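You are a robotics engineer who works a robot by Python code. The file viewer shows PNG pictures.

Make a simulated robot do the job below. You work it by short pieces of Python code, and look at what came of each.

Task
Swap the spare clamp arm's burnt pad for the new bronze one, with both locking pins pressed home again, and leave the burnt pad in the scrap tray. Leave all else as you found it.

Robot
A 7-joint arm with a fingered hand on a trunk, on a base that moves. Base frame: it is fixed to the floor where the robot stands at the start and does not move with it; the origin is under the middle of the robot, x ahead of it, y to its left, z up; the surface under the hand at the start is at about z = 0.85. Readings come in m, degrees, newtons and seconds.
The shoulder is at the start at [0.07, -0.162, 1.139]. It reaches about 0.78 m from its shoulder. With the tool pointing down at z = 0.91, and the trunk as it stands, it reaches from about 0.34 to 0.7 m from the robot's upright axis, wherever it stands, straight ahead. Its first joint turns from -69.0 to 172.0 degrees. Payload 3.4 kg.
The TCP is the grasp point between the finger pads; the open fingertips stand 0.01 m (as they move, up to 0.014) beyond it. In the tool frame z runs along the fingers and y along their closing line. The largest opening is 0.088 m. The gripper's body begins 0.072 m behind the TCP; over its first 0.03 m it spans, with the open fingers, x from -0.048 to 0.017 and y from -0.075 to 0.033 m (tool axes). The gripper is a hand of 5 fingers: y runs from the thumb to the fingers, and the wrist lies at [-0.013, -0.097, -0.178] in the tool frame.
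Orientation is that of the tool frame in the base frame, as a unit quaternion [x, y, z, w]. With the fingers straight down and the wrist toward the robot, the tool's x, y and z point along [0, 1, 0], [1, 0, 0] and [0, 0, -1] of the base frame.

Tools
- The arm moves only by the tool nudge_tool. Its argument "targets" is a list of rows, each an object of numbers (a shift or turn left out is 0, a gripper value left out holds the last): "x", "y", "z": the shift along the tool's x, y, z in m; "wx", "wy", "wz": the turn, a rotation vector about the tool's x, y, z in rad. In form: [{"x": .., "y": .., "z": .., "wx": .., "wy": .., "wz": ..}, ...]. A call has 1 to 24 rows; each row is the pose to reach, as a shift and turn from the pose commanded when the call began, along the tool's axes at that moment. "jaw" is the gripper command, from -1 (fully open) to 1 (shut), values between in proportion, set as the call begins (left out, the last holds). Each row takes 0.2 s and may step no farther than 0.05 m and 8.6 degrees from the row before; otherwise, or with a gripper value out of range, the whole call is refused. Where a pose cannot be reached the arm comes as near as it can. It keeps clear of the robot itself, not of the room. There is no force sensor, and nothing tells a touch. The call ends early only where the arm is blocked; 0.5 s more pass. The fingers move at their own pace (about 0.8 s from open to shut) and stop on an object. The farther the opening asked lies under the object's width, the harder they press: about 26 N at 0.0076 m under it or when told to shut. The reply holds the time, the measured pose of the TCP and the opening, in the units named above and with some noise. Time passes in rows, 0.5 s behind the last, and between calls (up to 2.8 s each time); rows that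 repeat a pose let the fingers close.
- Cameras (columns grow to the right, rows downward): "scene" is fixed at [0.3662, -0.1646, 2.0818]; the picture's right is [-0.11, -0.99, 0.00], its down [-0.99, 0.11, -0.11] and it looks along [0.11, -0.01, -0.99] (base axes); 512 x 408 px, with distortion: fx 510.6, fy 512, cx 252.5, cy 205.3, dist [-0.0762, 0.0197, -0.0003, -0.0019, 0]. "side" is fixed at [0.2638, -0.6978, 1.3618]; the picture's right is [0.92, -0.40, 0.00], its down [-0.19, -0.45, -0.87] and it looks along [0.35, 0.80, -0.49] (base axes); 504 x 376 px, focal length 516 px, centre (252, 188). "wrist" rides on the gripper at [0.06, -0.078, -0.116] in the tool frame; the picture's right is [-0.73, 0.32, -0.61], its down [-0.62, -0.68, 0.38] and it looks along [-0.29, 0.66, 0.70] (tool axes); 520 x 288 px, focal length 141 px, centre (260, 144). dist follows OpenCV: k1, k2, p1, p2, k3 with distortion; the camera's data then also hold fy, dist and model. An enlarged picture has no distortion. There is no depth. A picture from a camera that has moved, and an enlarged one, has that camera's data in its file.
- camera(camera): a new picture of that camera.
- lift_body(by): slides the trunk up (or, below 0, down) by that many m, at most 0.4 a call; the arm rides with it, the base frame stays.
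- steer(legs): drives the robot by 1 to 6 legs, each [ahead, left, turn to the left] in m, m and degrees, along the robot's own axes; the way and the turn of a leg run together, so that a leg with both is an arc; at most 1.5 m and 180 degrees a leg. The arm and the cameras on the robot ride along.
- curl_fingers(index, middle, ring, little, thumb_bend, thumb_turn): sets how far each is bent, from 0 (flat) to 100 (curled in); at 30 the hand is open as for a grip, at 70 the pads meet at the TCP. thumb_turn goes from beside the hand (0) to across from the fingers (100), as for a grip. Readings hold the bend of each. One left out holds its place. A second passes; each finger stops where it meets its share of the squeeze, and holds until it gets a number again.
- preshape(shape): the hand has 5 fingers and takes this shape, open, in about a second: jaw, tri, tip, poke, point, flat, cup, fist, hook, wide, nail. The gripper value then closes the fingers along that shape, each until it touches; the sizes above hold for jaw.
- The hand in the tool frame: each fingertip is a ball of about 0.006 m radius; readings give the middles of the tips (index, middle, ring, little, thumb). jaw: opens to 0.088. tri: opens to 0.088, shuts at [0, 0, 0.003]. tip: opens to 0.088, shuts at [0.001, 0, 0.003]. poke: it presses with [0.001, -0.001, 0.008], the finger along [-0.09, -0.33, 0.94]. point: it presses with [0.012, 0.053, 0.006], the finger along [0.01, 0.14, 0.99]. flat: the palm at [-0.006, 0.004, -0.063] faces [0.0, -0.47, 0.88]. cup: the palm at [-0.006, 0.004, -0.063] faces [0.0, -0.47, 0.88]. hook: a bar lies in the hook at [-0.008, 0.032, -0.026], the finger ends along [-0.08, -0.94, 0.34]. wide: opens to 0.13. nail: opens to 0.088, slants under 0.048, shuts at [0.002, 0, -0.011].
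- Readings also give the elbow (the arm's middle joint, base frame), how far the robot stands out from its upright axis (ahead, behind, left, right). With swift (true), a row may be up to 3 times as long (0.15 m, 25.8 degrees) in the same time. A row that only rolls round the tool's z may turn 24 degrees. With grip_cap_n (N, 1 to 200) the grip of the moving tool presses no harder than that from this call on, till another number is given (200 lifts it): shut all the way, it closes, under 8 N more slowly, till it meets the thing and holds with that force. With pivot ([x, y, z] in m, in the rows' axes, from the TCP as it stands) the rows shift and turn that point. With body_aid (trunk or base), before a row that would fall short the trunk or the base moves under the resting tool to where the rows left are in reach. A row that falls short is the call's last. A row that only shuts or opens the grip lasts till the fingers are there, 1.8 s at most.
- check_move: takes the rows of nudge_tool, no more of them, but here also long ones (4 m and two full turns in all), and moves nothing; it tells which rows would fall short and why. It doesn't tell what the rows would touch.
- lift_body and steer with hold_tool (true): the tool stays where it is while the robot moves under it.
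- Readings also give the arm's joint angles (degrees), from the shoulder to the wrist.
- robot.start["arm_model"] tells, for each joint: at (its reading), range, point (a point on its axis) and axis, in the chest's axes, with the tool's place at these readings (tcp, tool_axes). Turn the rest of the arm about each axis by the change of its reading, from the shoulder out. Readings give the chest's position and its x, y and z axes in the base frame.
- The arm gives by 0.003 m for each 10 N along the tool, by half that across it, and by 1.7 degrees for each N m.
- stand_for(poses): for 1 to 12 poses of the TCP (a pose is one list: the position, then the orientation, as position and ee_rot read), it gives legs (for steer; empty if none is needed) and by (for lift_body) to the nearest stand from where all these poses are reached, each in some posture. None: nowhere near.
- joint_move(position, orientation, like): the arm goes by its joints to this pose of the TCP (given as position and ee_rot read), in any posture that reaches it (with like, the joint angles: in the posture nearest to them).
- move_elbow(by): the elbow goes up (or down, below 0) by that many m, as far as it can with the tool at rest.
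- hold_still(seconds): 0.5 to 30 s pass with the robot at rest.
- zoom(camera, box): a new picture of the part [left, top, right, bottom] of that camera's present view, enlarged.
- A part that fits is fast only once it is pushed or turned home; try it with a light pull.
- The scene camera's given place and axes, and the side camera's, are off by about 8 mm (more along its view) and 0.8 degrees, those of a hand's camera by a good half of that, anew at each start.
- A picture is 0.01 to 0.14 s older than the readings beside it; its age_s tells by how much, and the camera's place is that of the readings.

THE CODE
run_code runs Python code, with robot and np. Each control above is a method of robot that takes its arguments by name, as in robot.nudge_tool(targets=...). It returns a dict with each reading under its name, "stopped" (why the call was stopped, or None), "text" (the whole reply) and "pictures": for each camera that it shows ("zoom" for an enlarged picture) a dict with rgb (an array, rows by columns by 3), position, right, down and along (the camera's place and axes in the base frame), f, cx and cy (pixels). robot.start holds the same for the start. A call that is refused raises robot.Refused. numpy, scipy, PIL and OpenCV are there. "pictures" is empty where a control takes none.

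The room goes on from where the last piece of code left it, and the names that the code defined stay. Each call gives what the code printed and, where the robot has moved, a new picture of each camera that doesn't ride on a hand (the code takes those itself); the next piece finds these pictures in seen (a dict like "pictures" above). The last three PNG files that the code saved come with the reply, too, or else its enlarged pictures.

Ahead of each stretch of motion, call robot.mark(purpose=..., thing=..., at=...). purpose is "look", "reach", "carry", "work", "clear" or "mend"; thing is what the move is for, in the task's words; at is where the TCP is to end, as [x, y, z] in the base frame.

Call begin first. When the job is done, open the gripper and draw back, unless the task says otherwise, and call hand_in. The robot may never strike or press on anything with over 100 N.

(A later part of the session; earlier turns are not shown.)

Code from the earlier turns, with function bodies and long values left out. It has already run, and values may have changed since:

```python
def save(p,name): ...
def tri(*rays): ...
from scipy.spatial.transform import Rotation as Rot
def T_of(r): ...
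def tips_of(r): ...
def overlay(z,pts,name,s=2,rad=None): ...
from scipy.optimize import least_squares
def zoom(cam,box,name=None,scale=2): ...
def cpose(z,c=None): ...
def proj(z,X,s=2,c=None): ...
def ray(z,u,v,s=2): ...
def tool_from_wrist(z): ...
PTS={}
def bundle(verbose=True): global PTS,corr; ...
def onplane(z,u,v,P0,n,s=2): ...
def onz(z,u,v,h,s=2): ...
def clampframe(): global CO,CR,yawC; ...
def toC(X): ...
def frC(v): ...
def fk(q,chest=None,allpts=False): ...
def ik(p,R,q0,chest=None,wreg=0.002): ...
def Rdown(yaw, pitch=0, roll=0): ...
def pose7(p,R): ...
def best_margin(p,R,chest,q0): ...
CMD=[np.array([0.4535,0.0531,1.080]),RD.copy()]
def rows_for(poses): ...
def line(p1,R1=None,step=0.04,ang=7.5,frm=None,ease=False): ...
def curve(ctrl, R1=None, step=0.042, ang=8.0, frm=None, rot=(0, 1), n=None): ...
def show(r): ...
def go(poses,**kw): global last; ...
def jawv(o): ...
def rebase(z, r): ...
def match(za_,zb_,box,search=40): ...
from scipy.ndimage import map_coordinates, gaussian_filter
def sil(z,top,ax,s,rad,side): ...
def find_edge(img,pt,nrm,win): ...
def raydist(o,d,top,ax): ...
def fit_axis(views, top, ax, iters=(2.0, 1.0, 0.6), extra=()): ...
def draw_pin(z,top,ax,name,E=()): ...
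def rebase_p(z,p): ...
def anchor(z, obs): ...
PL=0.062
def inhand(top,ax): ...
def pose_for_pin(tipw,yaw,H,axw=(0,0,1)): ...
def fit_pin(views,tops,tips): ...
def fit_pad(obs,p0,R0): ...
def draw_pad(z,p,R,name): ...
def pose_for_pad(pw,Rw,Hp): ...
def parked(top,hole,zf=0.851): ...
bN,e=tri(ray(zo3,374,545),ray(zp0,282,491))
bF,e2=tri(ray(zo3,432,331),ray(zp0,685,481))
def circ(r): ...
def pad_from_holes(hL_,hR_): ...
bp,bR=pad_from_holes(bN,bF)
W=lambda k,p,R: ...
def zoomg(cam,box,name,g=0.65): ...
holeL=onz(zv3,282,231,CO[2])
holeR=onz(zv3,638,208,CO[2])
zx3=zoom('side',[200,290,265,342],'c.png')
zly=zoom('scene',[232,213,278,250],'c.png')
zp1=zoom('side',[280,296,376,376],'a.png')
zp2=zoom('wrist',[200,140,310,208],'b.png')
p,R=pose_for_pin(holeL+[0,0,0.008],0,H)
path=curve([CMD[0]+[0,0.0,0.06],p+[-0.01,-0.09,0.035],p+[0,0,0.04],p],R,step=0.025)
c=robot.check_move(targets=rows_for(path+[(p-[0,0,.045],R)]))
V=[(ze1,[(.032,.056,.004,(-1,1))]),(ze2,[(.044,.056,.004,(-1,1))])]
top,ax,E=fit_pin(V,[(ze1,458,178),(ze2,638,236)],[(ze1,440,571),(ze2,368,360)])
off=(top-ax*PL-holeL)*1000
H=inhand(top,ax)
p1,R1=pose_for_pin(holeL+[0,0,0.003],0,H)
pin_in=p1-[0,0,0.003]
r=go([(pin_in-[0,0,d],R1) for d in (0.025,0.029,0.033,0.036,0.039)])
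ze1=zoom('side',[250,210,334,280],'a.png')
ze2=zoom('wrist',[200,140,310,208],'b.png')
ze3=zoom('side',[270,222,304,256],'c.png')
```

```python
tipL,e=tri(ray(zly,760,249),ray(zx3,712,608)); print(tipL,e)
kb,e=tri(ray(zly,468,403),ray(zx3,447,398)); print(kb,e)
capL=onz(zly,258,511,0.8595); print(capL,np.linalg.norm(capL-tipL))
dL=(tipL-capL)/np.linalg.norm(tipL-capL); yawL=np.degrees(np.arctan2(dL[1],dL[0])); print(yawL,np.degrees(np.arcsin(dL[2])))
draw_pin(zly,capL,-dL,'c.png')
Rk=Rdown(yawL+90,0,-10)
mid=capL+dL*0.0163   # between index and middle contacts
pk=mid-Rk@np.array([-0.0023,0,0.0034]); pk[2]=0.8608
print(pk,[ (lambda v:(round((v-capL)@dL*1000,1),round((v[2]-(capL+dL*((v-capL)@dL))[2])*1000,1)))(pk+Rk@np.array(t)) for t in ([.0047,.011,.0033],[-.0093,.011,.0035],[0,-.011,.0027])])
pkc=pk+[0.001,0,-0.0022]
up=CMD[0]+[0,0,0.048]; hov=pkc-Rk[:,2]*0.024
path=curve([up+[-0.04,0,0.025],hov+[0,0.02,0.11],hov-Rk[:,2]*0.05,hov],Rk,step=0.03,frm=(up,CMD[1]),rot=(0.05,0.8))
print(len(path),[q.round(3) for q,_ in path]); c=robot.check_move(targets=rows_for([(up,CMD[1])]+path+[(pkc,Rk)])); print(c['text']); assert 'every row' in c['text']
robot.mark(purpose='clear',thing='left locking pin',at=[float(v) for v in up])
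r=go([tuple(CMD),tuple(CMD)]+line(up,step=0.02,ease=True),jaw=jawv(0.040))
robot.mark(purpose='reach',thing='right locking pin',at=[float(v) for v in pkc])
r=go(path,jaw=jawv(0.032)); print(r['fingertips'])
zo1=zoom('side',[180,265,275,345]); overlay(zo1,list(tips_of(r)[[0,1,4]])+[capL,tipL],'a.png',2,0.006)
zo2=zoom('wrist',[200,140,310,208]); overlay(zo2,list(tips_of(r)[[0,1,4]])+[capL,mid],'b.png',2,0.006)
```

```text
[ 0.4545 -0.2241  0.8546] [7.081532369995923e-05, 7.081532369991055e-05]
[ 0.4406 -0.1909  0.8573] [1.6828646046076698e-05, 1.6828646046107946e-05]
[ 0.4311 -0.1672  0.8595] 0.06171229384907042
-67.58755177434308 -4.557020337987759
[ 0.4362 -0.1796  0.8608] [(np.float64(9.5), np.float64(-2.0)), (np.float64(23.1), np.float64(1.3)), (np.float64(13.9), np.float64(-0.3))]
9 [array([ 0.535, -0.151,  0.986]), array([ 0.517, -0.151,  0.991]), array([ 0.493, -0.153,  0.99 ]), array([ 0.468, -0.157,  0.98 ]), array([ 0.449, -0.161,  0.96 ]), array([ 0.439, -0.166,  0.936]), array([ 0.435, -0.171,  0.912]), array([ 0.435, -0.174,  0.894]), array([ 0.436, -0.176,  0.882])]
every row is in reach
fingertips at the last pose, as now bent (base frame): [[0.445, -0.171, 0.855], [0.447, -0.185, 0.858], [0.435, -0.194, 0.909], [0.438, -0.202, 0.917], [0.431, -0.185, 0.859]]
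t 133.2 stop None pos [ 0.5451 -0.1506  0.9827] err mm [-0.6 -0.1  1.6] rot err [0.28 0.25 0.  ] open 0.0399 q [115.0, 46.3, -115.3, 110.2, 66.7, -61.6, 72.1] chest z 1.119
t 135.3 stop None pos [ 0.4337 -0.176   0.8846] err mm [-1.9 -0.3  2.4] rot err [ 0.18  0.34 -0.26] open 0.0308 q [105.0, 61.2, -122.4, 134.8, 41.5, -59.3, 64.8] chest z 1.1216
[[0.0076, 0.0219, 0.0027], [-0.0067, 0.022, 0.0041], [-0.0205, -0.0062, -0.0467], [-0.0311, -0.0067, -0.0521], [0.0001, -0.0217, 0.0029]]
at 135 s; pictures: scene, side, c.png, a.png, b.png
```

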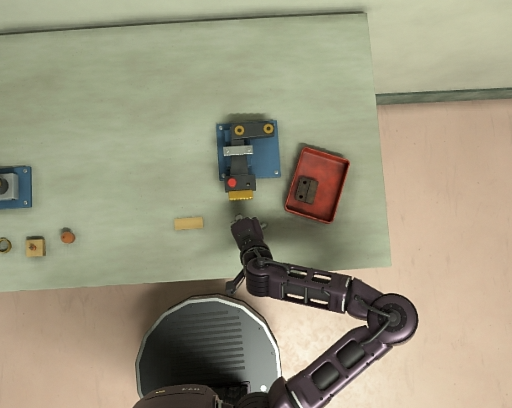

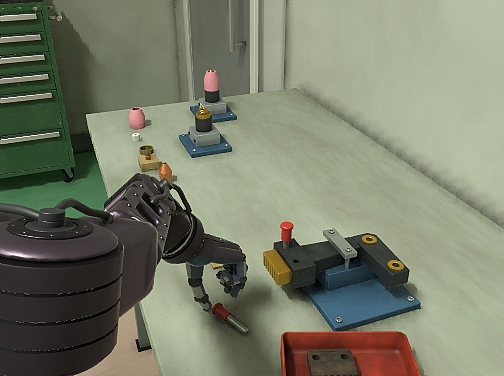

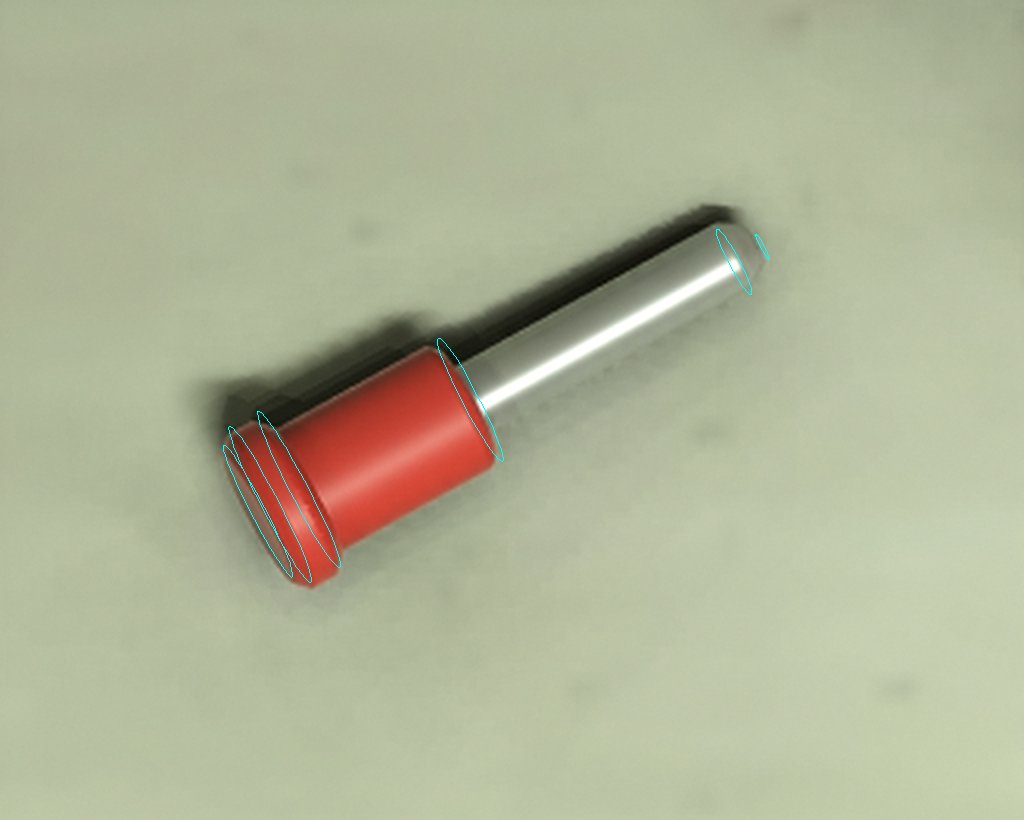

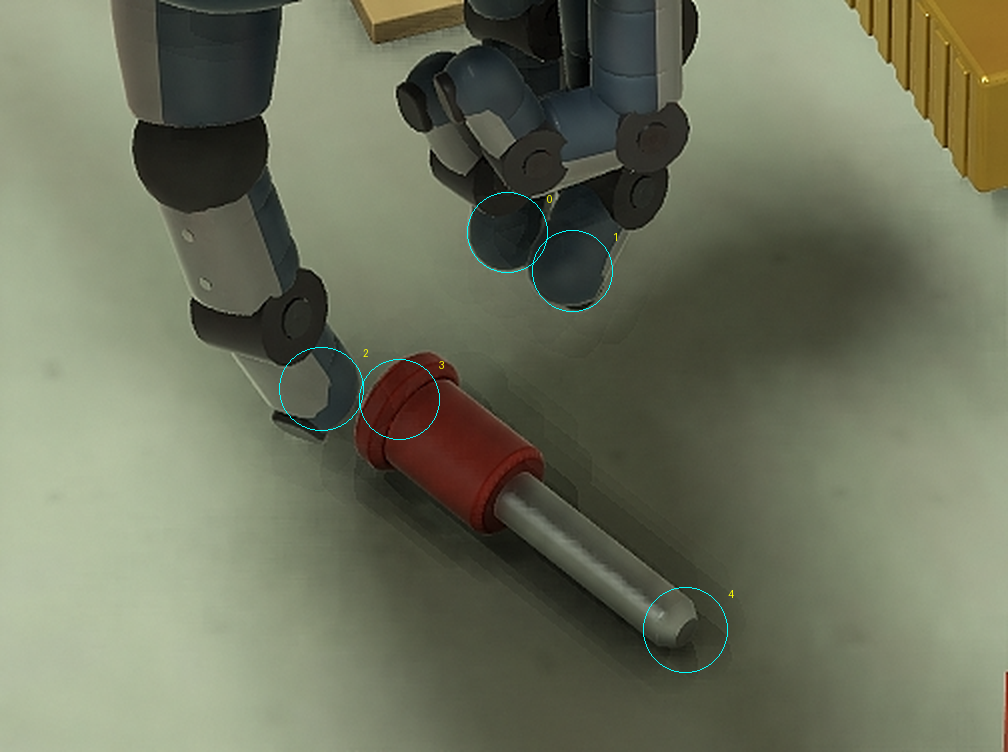

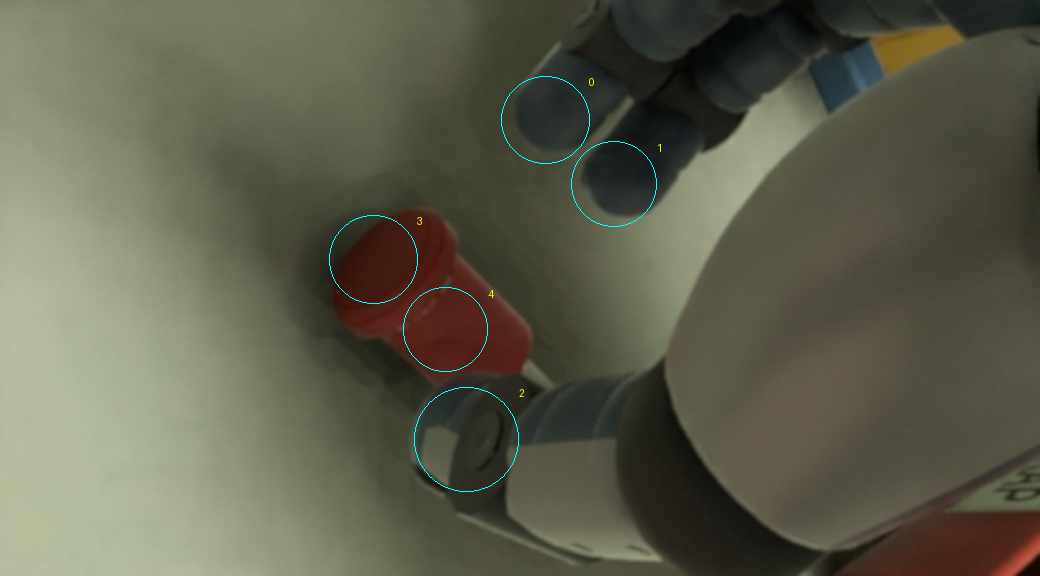

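```python
pkc2=pkc+[0.0007,0.0002,-0.0002]
r=go(line(pkc2,step=0.012,ease=True))
r=robot.curl_fingers(index=67,middle=67,thumb_bend=68); last=r; show(r); print(r['fingertips'],r['bend'])
print([(round((v-capL)@dL*1000,1),round((v[2]-(capL+dL*((v-capL)@dL))[2])*1000,1)) for v in tips_of(r)[[0,1,4]]])
zo1=zoom('side',[185,275,270,345],'a.png')
zo2=zoom('wrist',[212,140,310,208],'b.png')
```

```text
t 136.4 stop None pos [ 0.435  -0.179   0.8615] err mm [-2.9  0.4  3.1] rot err [ 0.21  0.18 -0.25] open 0.0308 q [100.6, 60.9, -122.9, 132.7, 36.6, -57.4, 66.2] chest z 1.1215
t 137.7 stop None pos [ 0.4364 -0.1792  0.8621] err mm [-1.5  0.2  3.7] rot err [ 0.24  0.02 -0.23] open 0.0127 q [100.6, 61.0, -122.8, 132.7, 36.6, -57.3, 66.1] chest z 1.1214
[[0.0064, 0.0168, 0.0042], [-0.0086, 0.0091, 0.0028], [-0.0205, -0.0062, -0.0467], [-0.0311, -0.0067, -0.0521], [0.0017, -0.0109, 0.0024]] [59.0, 67.0, 95.0, 96.0, 66.0, 100.0]
[(np.float64(7.8), np.float64(-2.0)), (np.float64(21.9), np.float64(3.1)), (np.float64(11.8), np.float64(0.9))]
at 138 s; pictures: scene, side, a.png, b.png
```

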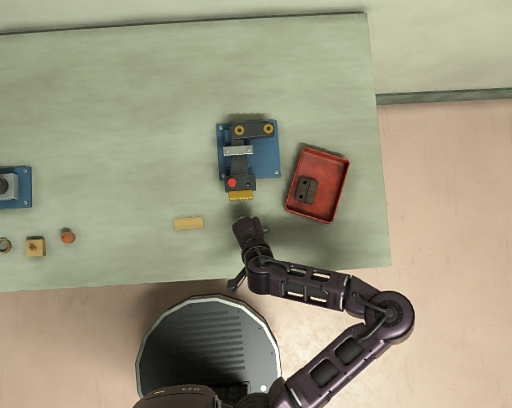

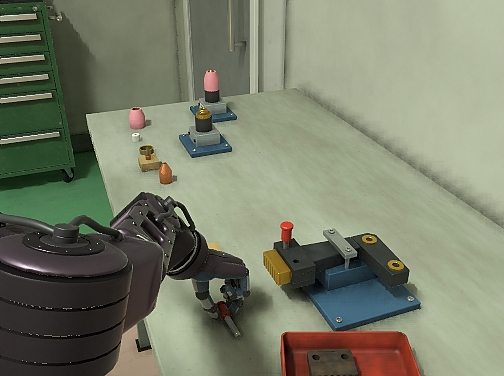

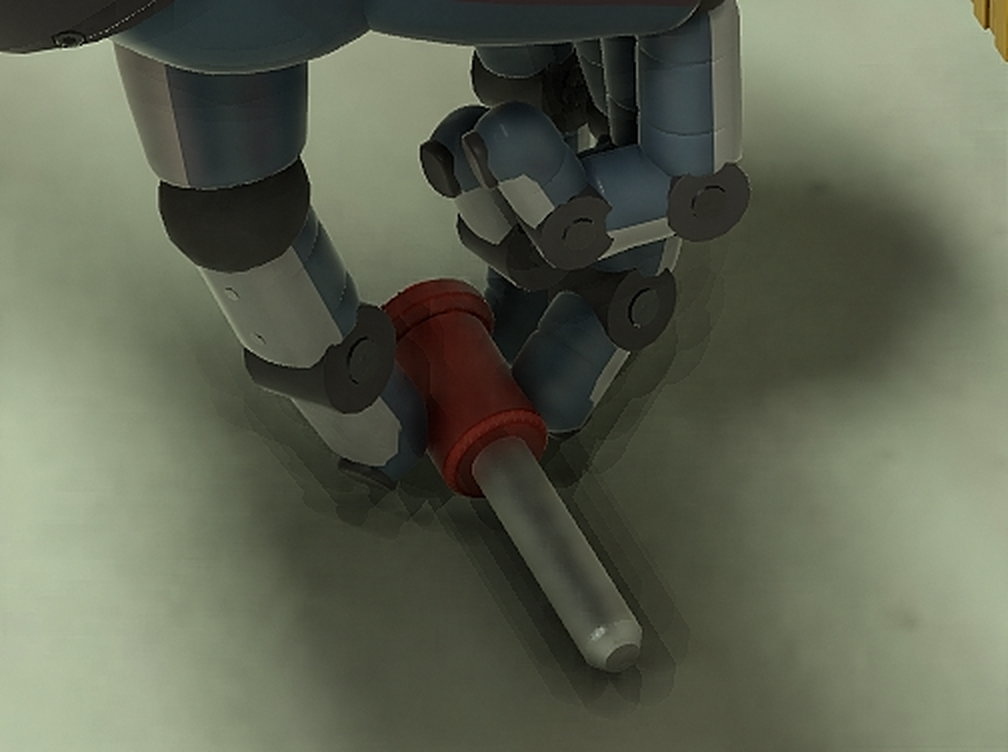

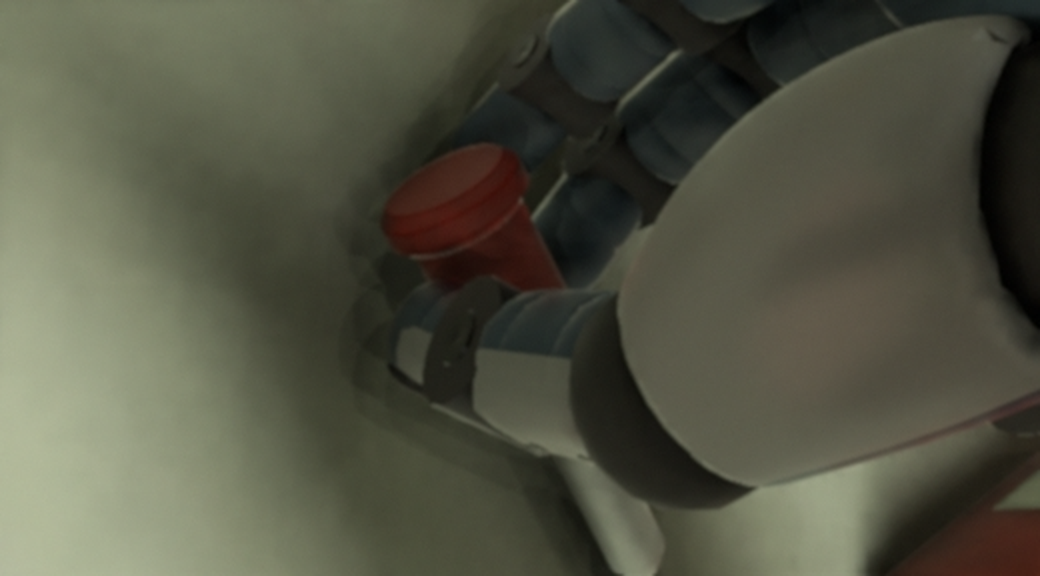

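```python
robot.mark(purpose='mend',thing='right locking pin',at=[float(v) for v in CMD[0]+[0,0,0.0025]])
r=go([(CMD[0]+[0,0,0.0025],CMD[1])]); print(r['fingertips'],r['bend'])
zo1=zoom('side',[185,275,270,345],'a.png')
zo2=zoom('wrist',[212,140,310,208],'b.png')
```

```text
t 138.4 stop None pos [ 0.4357 -0.1787  0.8635] err mm [-2.2  0.7  2.6] rot err [ 0.21  0.18 -0.25] open 0.0131 q [100.8, 61.0, -122.8, 132.8, 37.0, -57.6, 66.0] chest z 1.1214
[[0.0057, 0.018, 0.0045], [-0.0092, 0.0097, 0.0034], [-0.0205, -0.0062, -0.0467], [-0.0311, -0.0067, -0.0521], [0.0008, -0.0108, 0.0041]] [59.0, 66.0, 95.0, 96.0, 66.0, 100.0]
at 138 s; pictures: scene, side, a.png, b.png
```

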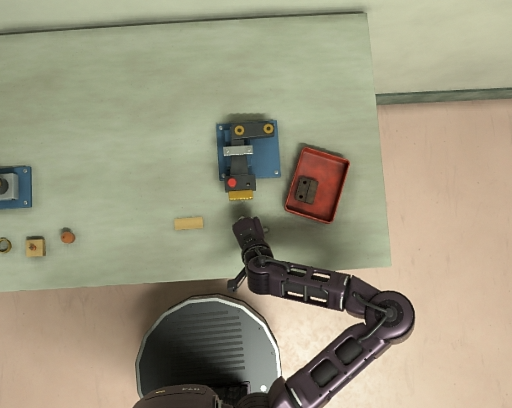

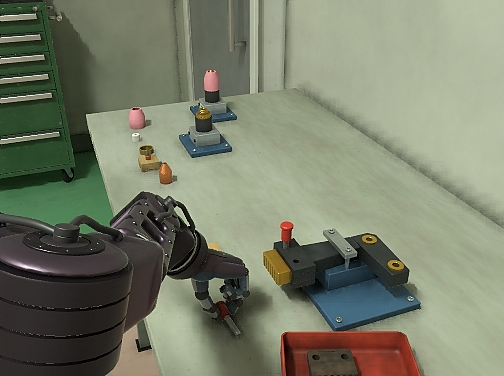

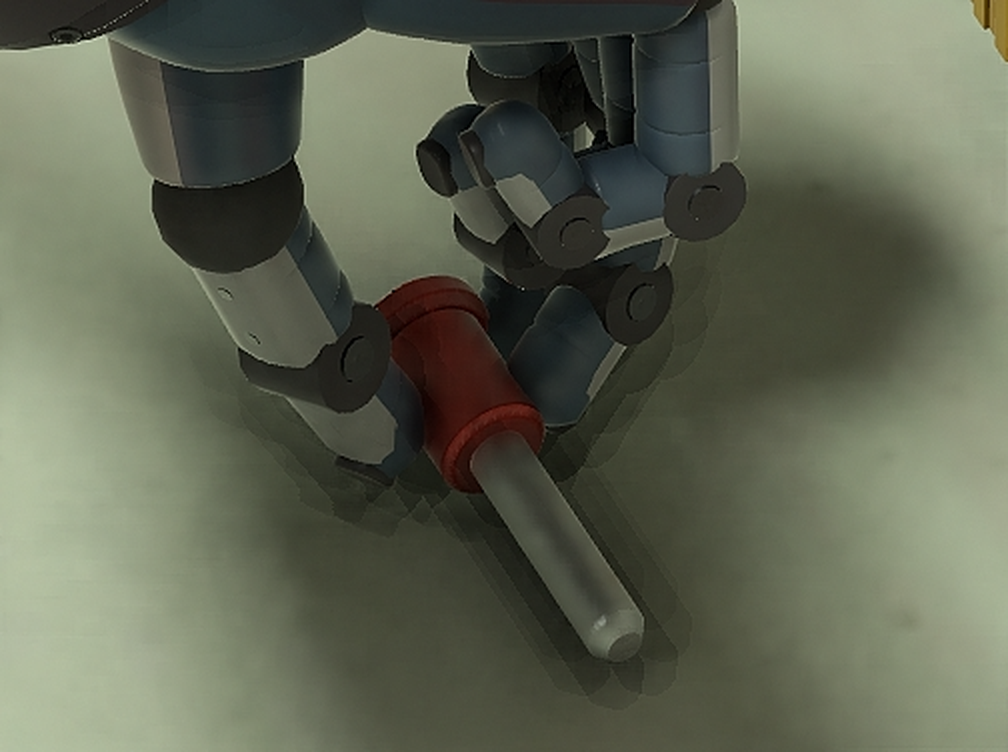

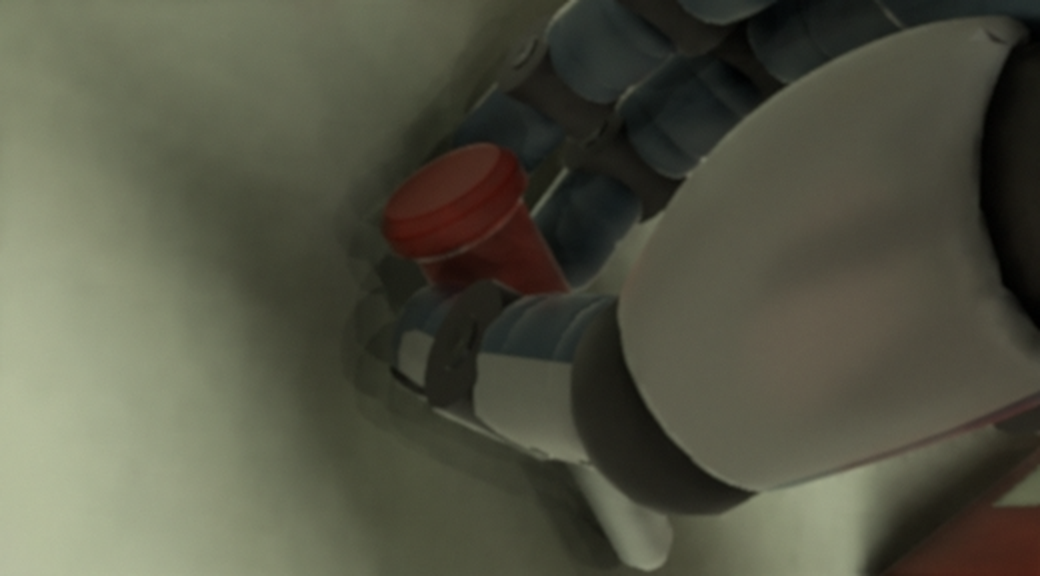

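```python
robot.mark(purpose='carry',thing='right locking pin',at=[float(v) for v in holeR+[0,0,0.03]])
r=go([(CMD[0]+[0,0,dz],CMD[1]) for dz in (0.004,0.010)]); print(r['fingertips'],r['bend'])
zo1=zoom('side',[190,275,265,345],'a.png')
zo2=zoomg('wrist',[222,150,300,222],'b.png')
zo5=zoom('scene',[225,205,280,250],'c.png')
```

```text
t 139.4 stop None pos [ 0.4369 -0.1794  0.8726] err mm [-1.   0.   1.7] rot err [ 0.21  0.18 -0.25] open 0.0109 q [102.4, 61.3, -122.2, 133.4, 39.3, -58.2, 64.8] chest z 1.1214
[[0.005, 0.0119, 0.0049], [-0.01, 0.0093, 0.0028], [-0.0205, -0.0062, -0.0467], [-0.0311, -0.0067, -0.0521], [-0.0031, -0.0128, 0.0019]] [63.0, 66.0, 95.0, 96.0, 64.0, 100.0]
at 139 s; pictures: scene, side, a.png, b.png, c.png
```

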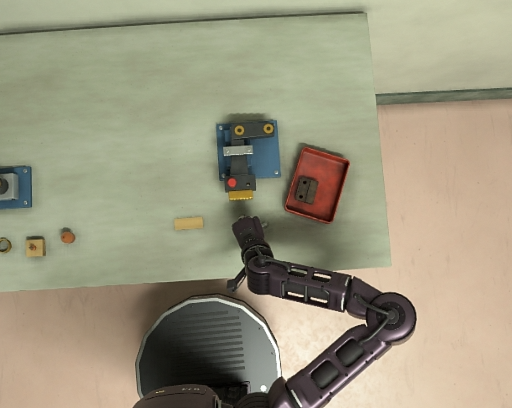

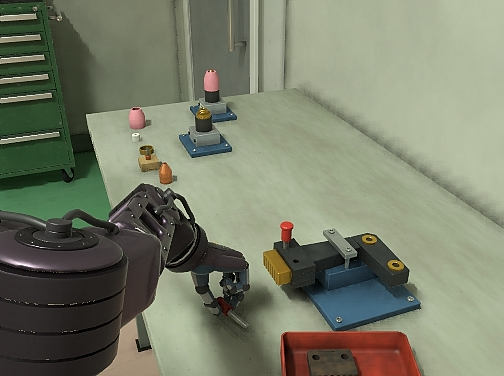

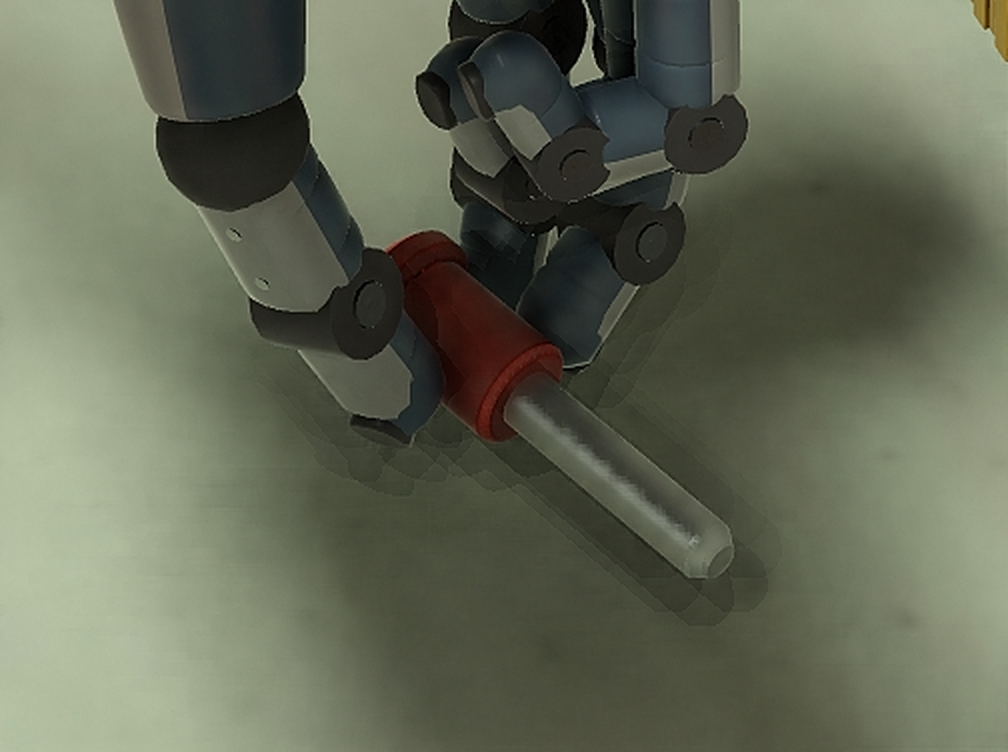

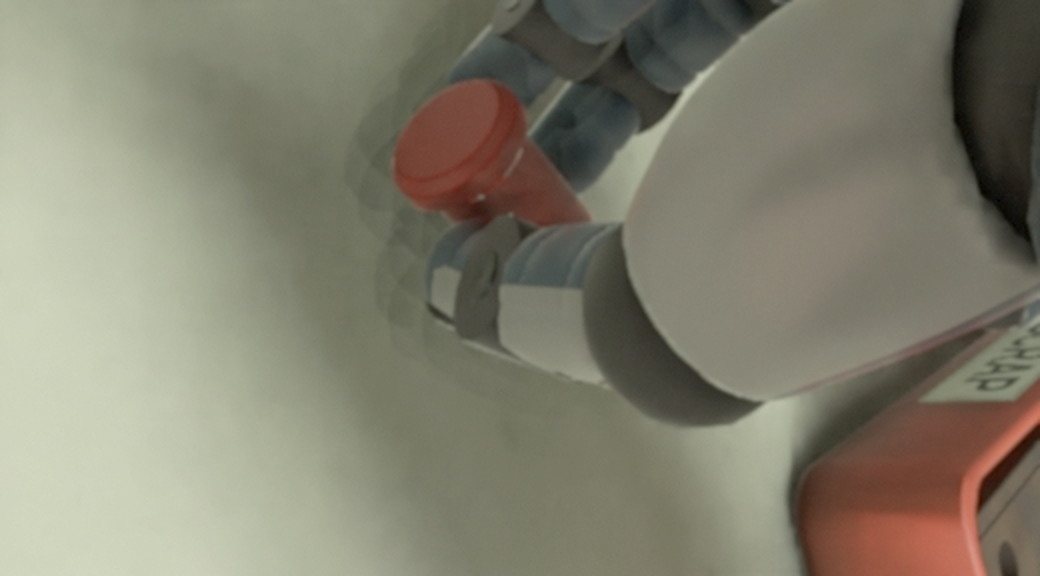

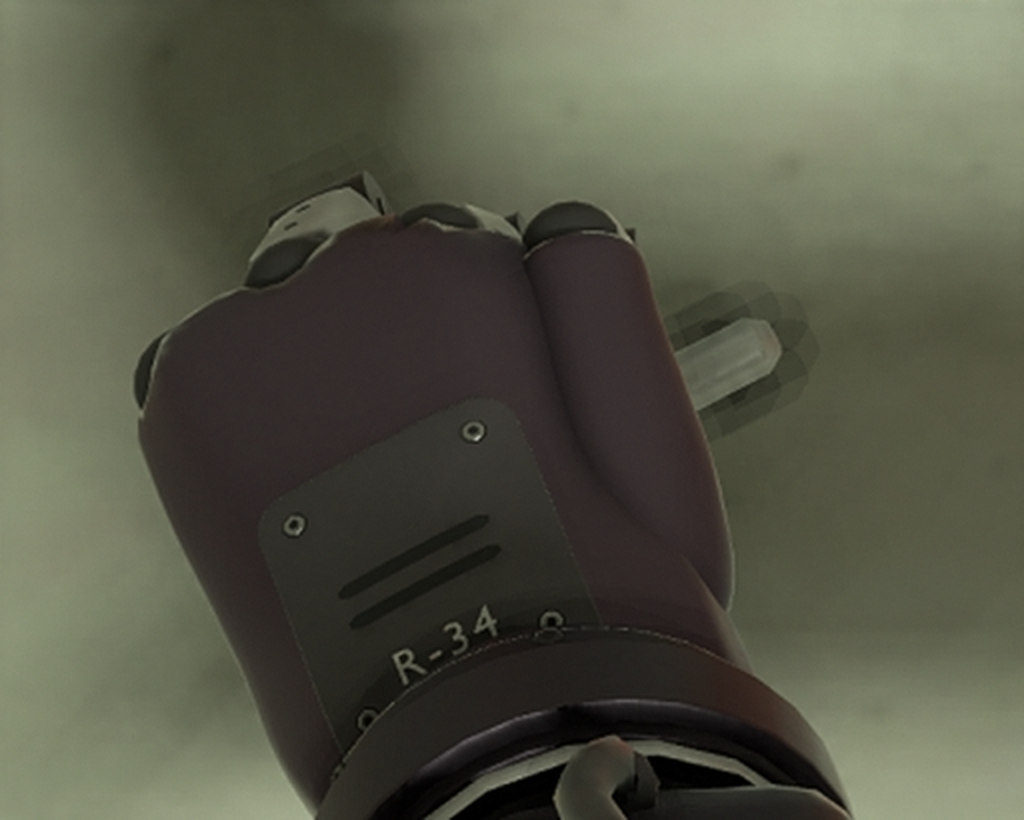

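```python
def fit_gen(views,top,tip,pts,iters=(1.5,0.8,0.5)):
    top=np.array(top,float); tip=np.array(tip,float)
    for wmm in (None,)+tuple(iters):
        ax=(top-tip)/np.linalg.norm(top-tip); E=[]
        if wmm:
          for z,segs in views:
            img=gaussian_filter(z['rgb'].astype(float),(0.8,0.8,0))
            for s0,s1,rad,sides in segs:
                for s in np.arange(s0,s1+1e-6,0.001):
                    for sd in sides:
                        P=sil(z,top,ax,s,rad,sd); pt=proj(z,P,1); t=proj(z,P+ax*.001,1)-pt; nrm=np.array([t[1],-t[0]])/np.linalg.norm(t)
                        dep=(P-z['position'])@z['along']; e,g=find_edge(img,pt,nrm,wmm*.001*z['f']/dep)
                        o,d=ray(z,e[0],e[1],1); E.append((z,e,o,d,np.sign(raydist(*ray(z,pt[0],pt[1],1),top,ax))*rad))
        def res(x):
            T,B=x[:3],x[3:]; L=np.linalg.norm(T-B); A=(T-B)/L
            r=np.array([(raydist(o,d,T,A)-rr)*1000/0.25 for z,e,o,d,rr in E]); r=list(np.sign(r)*np.sqrt(np.log1p(r*r)))
            for z,u,v,s,sg in pts:
                dep=(T-z['position'])@z['along']; r+=list((proj(z,T-A*s)-[u,v])*dep/(2*z['f'])*1000/sg)
            return np.r_[r,(L-PL)*1000/0.1]
        s_=least_squares(res,np.r_[top,tip],x_scale=.001); top,tip=s_.x[:3],s_.x[3:]
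    ax=(top-tip)/np.linalg.norm(top-tip); print('top',top,'tip',tip,'pt res',s_.fun[len(E):].round(1))
    return top,ax,E
zo2['position']=np.array(zo2['position'])+np.array([0.3,1.2,-2.0])/1000
tip0,e=tri(ray(zo1,719,561),ray(zo5,778,343)); print(tip0,e)
top,ax,E=fit_gen([(zo1,[(.030,.056,.004,(-1,1))]),(zo5,[(.053,.057,.004,(-1,1))])],tip0-dL*PL,tip0,[(zo1,719,561,PL,.2),(zo5,778,343,PL,.2),(zo2,447,134,0,.8),(zo1,523,400,.0255,.4)])
draw_pin(zo1,top,ax,'a.png',E); draw_pin(zo2,top,ax,'b.png',E)
H=inhand(top,ax); print(H)
for v in tips_of(last)[[0,1,4]]:
    s=(top-v)@ax; rv=v-(top-ax*s); print(round(s*1000,1),(CMD[1].T@rv*1000).round(1),round(np.linalg.norm(rv)*1000,1))
def pose_upright(tipw,yaw,H):
    R=Rdown(yaw,0,80); a=R@H[1]; v=np.cross(a,[0,0,1]); R=Rot.from_rotvec(v/np.linalg.norm(v)*np.arccos(a[2])).as_matrix()@R
    return np.array(tipw)-R@H[0],R
CH=(np.array(last['chest position']),np.array(last['chest axes']).T)
for yaw in (-30,-15,0,10):
    p,R=pose_upright(holeR+[0,0,0.009],yaw,H)
    path=curve([CMD[0]+[0,0,0.08],p+[-0.09,-0.01,0.04],p+[-0.01,0,0.04],p],R,step=0.03,ang=7,rot=(0.08,0.85))
    c=robot.check_move(targets=rows_for(path+[(p-[0,0,.03],R)])); print(yaw,p,R[:,2].round(2),len(path),c['text'][:200])
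    q=np.array(last['joint angles'])
    for a,b in path+[(p-[0,0,.03],R)]: q,e=ik(a,b,q,CH)
    print('   ',q.round(),e,fk(q,CH,True)[2][[3,5,6]].round(2).tolist())
```

```text
[ 0.4547 -0.2259  0.8648] [0.0001849553397800153, 0.0001849553397802147]
top [ 0.432  -0.1685  0.8713] tip [ 0.4551 -0.2257  0.8645] pt res [ 0.7  0.3 -1.1 -2.7 -1.8 -1.7 -0.  -1.5  0. ]
(array([-0.0475, -0.0017,  0.0149]), array([ 0.9598,  0.0081, -0.2807]))
8.2 [ 0.9 12.3  3.3] 12.8
22.1 [-0.8  9.8 -2.6] 10.1
15.3 [ -0.4 -12.4  -1.6] 12.5
Traceback (most recent call last):
  File "code78", line 38, in <module>
    c=robot.check_move(targets=rows_for(path+[(p-[0,0,.03],R)])); print(yaw,p,R[:,2].round(2),len(path),c['text'][:200])
Refused: the rows must be a list of 1 to 24 entries
at 139 s; pictures: a.png, b.png
```

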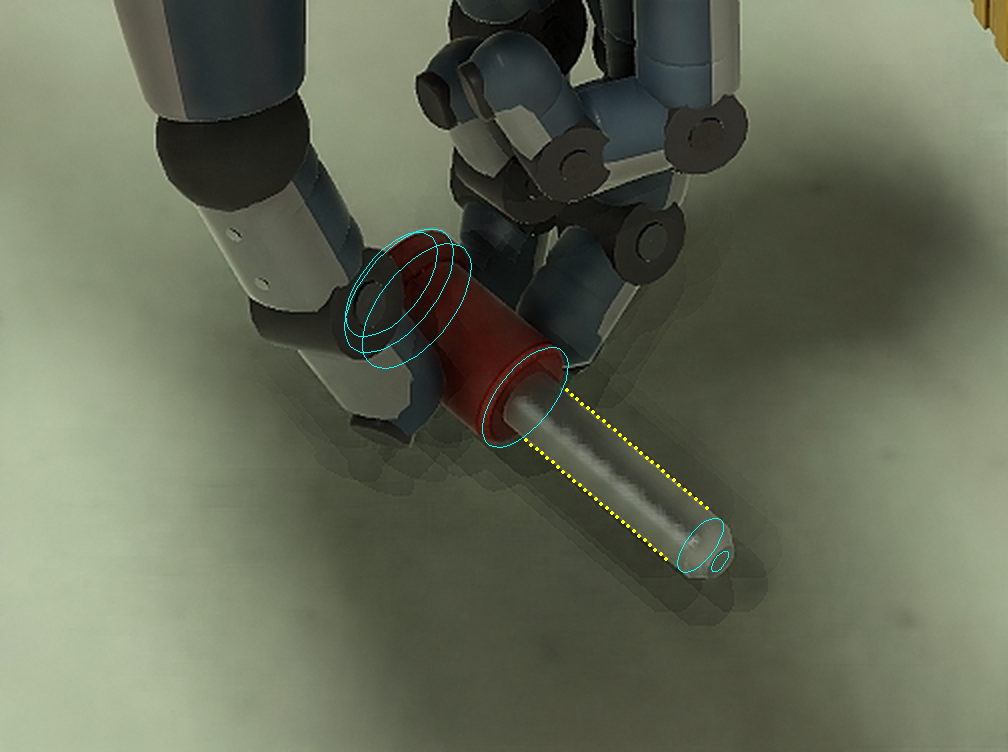

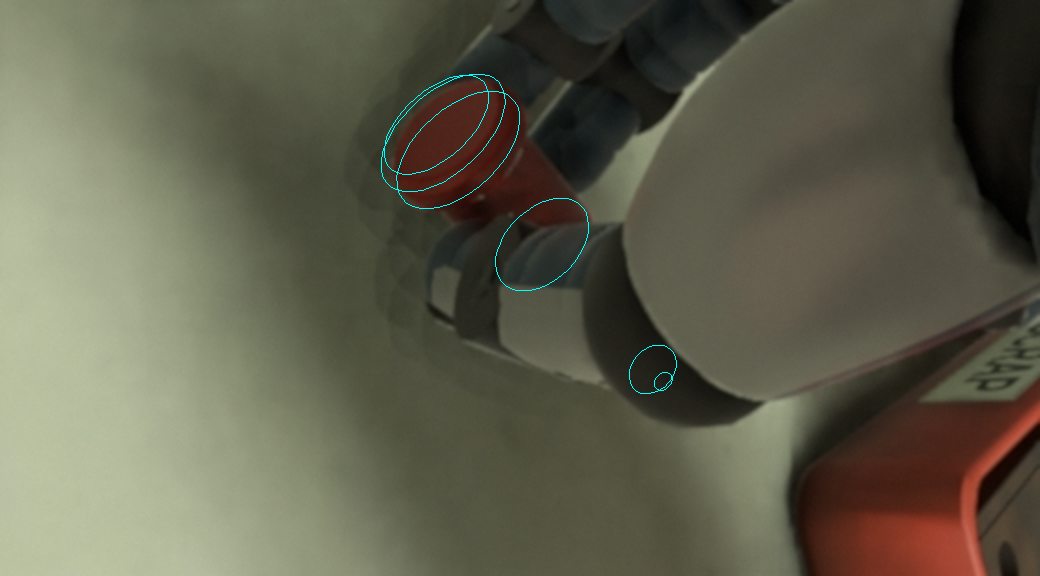

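```python
for yaw in (15,25):
    p,R=pose_upright(holeR+[0,0,0.009],yaw,H)
    path=curve([CMD[0]+[0,0,0.09],p+[-0.09,-0.01,0.04],p+[-0.01,0,0.04],p],R,step=0.03,ang=7,rot=(0.08,0.88))
    c=robot.check_move(targets=rows_for(path+[(p-[0,0,.03],R)])); print(yaw,p,R[:,2].round(2),len(path),c['text'][:200])
    q=np.array(last['joint angles'])
    for a,b in path+[(p-[0,0,.03],R)]: q,e=ik(a,b,q,CH)
    print('   ',q.round(),e,fk(q,CH,True)[2][[3,5,6]].round(2).tolist())
for a,b in path: print(a.round(3),'tip',toC(a+b@H[0]).round(),'little',toC(a+b@np.array([-.046,.03,-.025])).round(),'knuckle',toC(a+b@np.array([-.01,.045,-.035])).round())
```

```text
15 [ 0.5466 -0.1891  0.9812] [-0.25  0.93 -0.28] 20 every row is in reach
fingertips at the last pose, as now bent (base frame): [[0.556, -0.181, 0.956], [0.555, -0.187, 0.942], [0.553, -0.239, 0.945], [0.554, -0.248, 0.937], [0.533, -0.192, 0.949]]
    [ 66.  58. -78.  70. 164. -53. -16.] 1.5930674366112914e-05 [[0.24, -0.41, 1.05], [0.5, -0.38, 0.99], [0.52, -0.33, 0.98]]
25 [ 0.5467 -0.1889  0.9812] [-0.4   0.87 -0.28] 20 every row is in reach
fingertips at the last pose, as now bent (base frame): [[0.554, -0.179, 0.957], [0.555, -0.185, 0.942], [0.561, -0.237, 0.945], [0.564, -0.245, 0.937], [0.533, -0.194, 0.949]]
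    [ 70.  50. -81.  55. 164. -70. -19.] 1.5427492849008827e-05 [[0.28, -0.38, 1.05], [0.53, -0.39, 0.99], [0.54, -0.34, 0.98]]
[ 0.438 -0.179  0.876] tip [-77. -58. -53.] little [-52. -37. -14.] knuckle [-53.   3. -11.]
[ 0.438 -0.18   0.882] tip [-77. -58. -46.] little [-51. -37.  -7.] knuckle [-53.   3.  -4.]
[ 0.438 -0.18   0.891] tip [-77. -58. -39.] little [-51. -38.   0.] knuckle [-52.   2.   5.]
[ 0.439 -0.18   0.901] tip [-76. -57. -33.] little [-49. -41.   6.] knuckle [-51.  -1.  14.]
[ 0.44  -0.181  0.912] tip [-76. -57. -27.] little [-47. -43.  13.] knuckle [-48.  -4.  24.]
[ 0.441 -0.182  0.924] tip [-75. -56. -19.] little [-44. -46.  21.] knuckle [-45.  -8.  35.]
[ 0.444 -0.183  0.937] tip [-73. -55. -11.] little [-41. -48.  28.] knuckle [-41. -13.  46.]
[ 0.448 -0.184  0.95 ] tip [-71. -53.  -3.] little [-37. -51.  35.] knuckle [-36. -17.  57.]
[ 0.453 -0.186  0.963] tip [-67. -51.   6.] little [-31. -52.  42.] knuckle [-29. -21.  67.]
[ 0.46  -0.187  0.976] tip [-62. -48.  15.] little [-24. -53.  48.] knuckle [-21. -25.  77.]
[ 0.468 -0.189  0.987] tip [-55. -45.  22.] little [-16. -53.  53.] knuckle [-11. -28.  84.]
[ 0.479 -0.19   0.996] tip [-47. -41.  29.] little [ -5. -52.  57.] knuckle [  1. -31.  90.]
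[ 0.491 -0.191  1.002] tip [-37. -36.  33.] little [  6. -51.  57.] knuckle [ 14. -32.  92.]
[ 0.504 -0.191  1.006] tip [-26. -31.  34.] little [ 18. -48.  55.] knuckle [ 27. -33.  92.]
[ 0.516 -0.191  1.005] tip [-16. -26.  33.] little [ 29. -44.  51.] knuckle [ 39. -33.  88.]
[ 0.527 -0.19   1.002] tip [ -7. -21.  30.] little [ 38. -40.  44.] knuckle [ 50. -32.  82.]
[ 0.536 -0.19   0.998] tip [  1. -19.  25.] little [ 46. -38.  38.] knuckle [ 59. -31.  76.]
[ 0.542 -0.189  0.992] tip [  7. -18.  19.] little [ 52. -38.  32.] knuckle [ 65. -31.  70.]
[ 0.545 -0.189  0.986] tip [ 10. -18.  14.] little [ 55. -38.  26.] knuckle [ 68. -31.  64.]
[ 0.547 -0.189  0.981] tip [ 12. -18.   9.] little [ 57. -37.  22.] knuckle [ 70. -30.  59.]
at 139 s; pictures: scene, side
```

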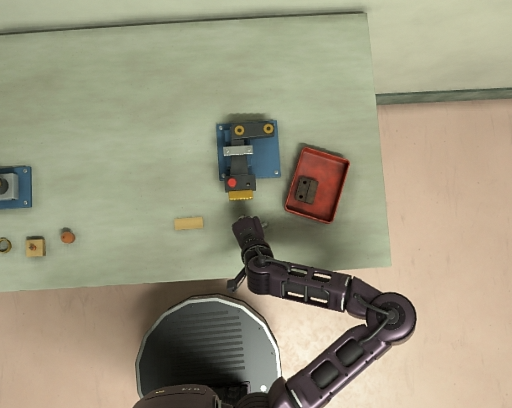

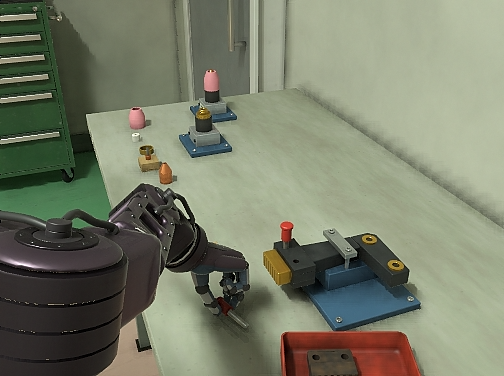

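```python
YU=22
p,R=pose_upright(holeR+[0,0,0.010],YU,H)
path=curve([CMD[0]+[0,0,0.09],p+[-0.09,-0.01,0.04],p+[-0.01,0,0.04],p],R,step=0.03,ang=6.2,rot=(0.08,0.88)); print(len(path)); assert len(path)<=24
r=go(path); print(r['fingertips'],r['bend'])
zy1=zoom('side',[255,190,345,275],'a.png')
zy2=zoomg('wrist',[190,120,320,222],'b.png')
zy3=zoomg('scene',[215,160,275,208],'c.png')
print(proj(zy1,holeR),proj(zy1,holeR+[0,0,.01]),proj(zy2,holeL),proj(zy3,holeR+[0,0,.072]))
```

```text
23
t 145.1 stop None pos [ 0.5444 -0.188   0.9848] err mm [-2.3  0.9  2.6] rot err [ 0.06  0.07 -0.43] open 0.0078 q [68.1, 55.0, -73.0, 65.6, 158.0, -63.5, -10.9] chest z 1.1229
[[0.0036, 0.0132, 0.005], [-0.0103, 0.0126, 0.004], [-0.0205, -0.0062, -0.0467], [-0.0303, -0.0068, -0.0509], [-0.0016, -0.0099, 0.0019]] [61.0, 64.0, 95.0, 96.0, 67.0, 100.0]
[471.5091 630.188 ] [474.0807 579.1685] [587.7711 410.6847] [565.4596 325.8886]
at 145 s; pictures: scene, side, a.png, b.png, c.png
```

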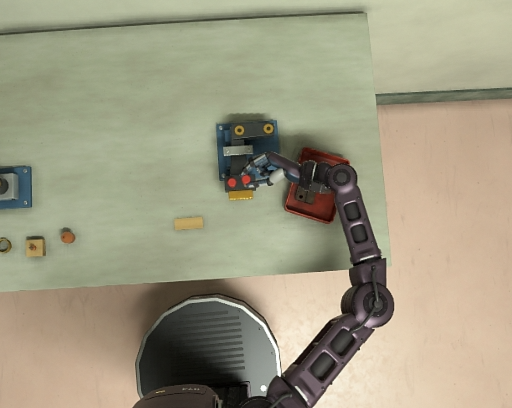

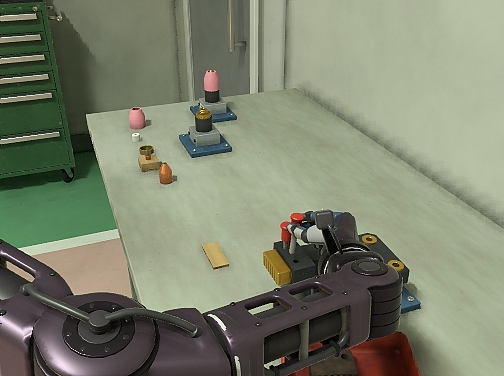

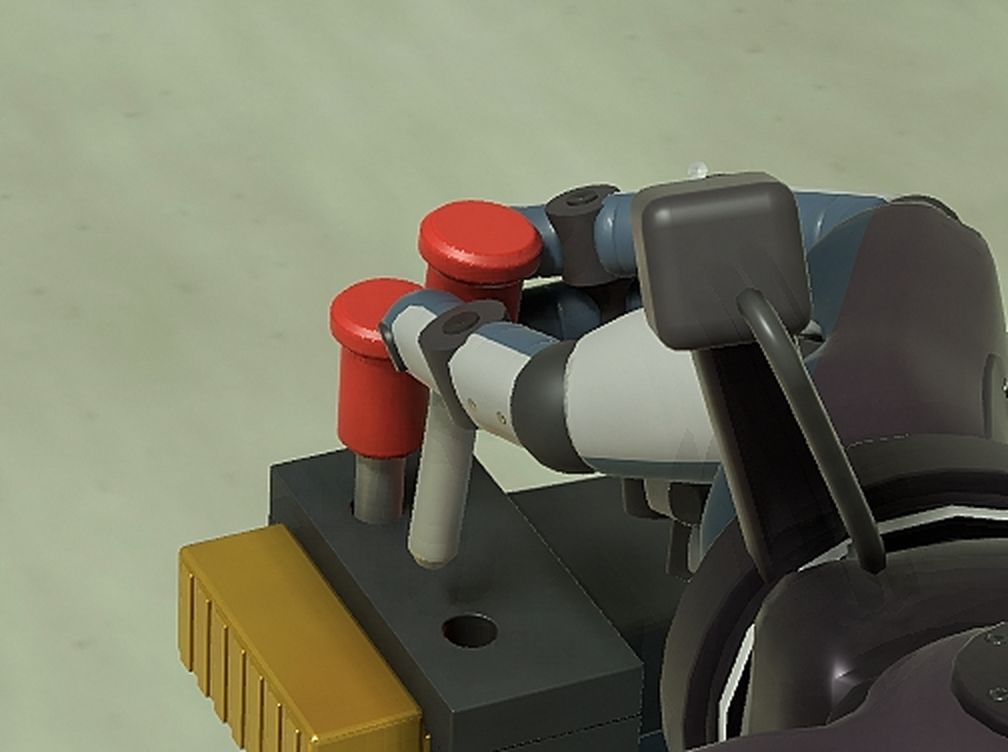

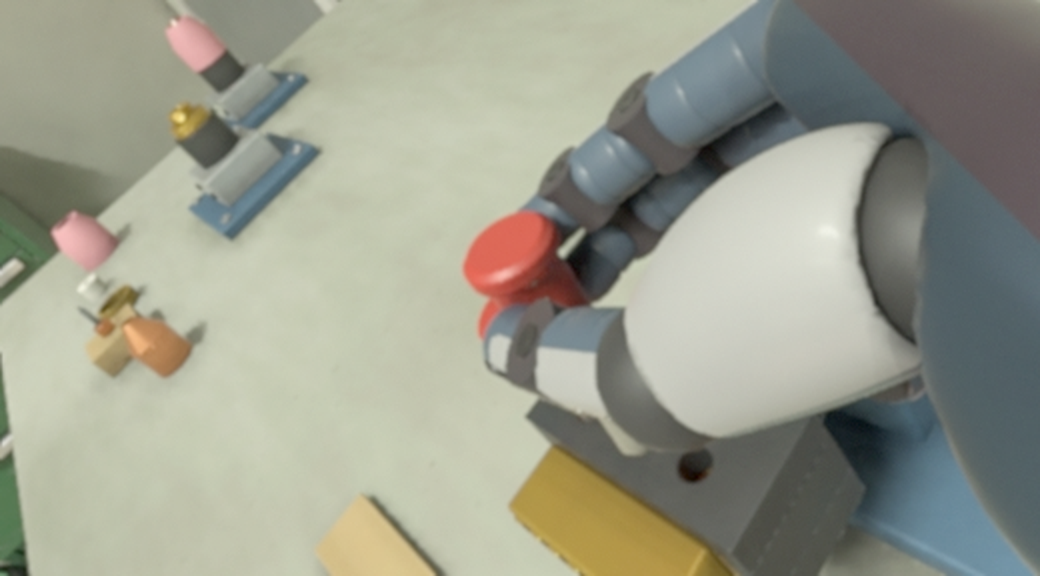

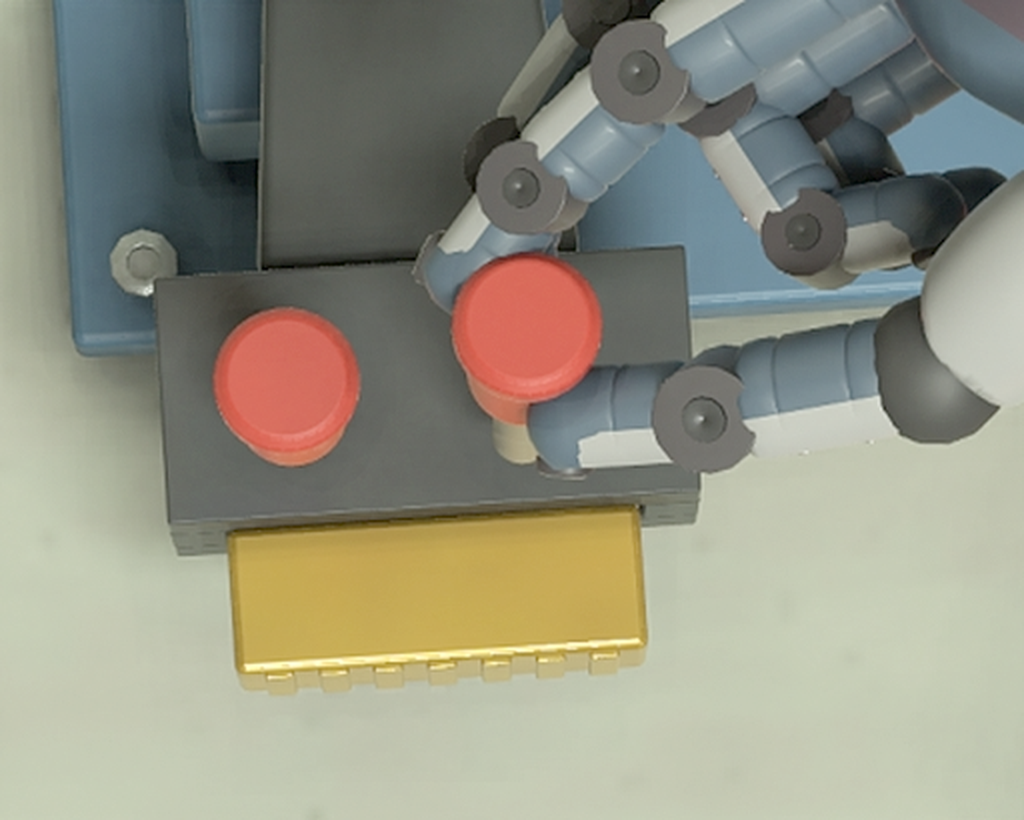

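```python
zy4=zoom('side',[272,208,320,268],'a.png')
zy5=zoomg('scene',[232,168,262,194],'b.png')
zy6=zoomg('wrist',[235,150,325,222],'c.png')
```

```text
at 145 s; pictures: a.png, b.png, c.png
```

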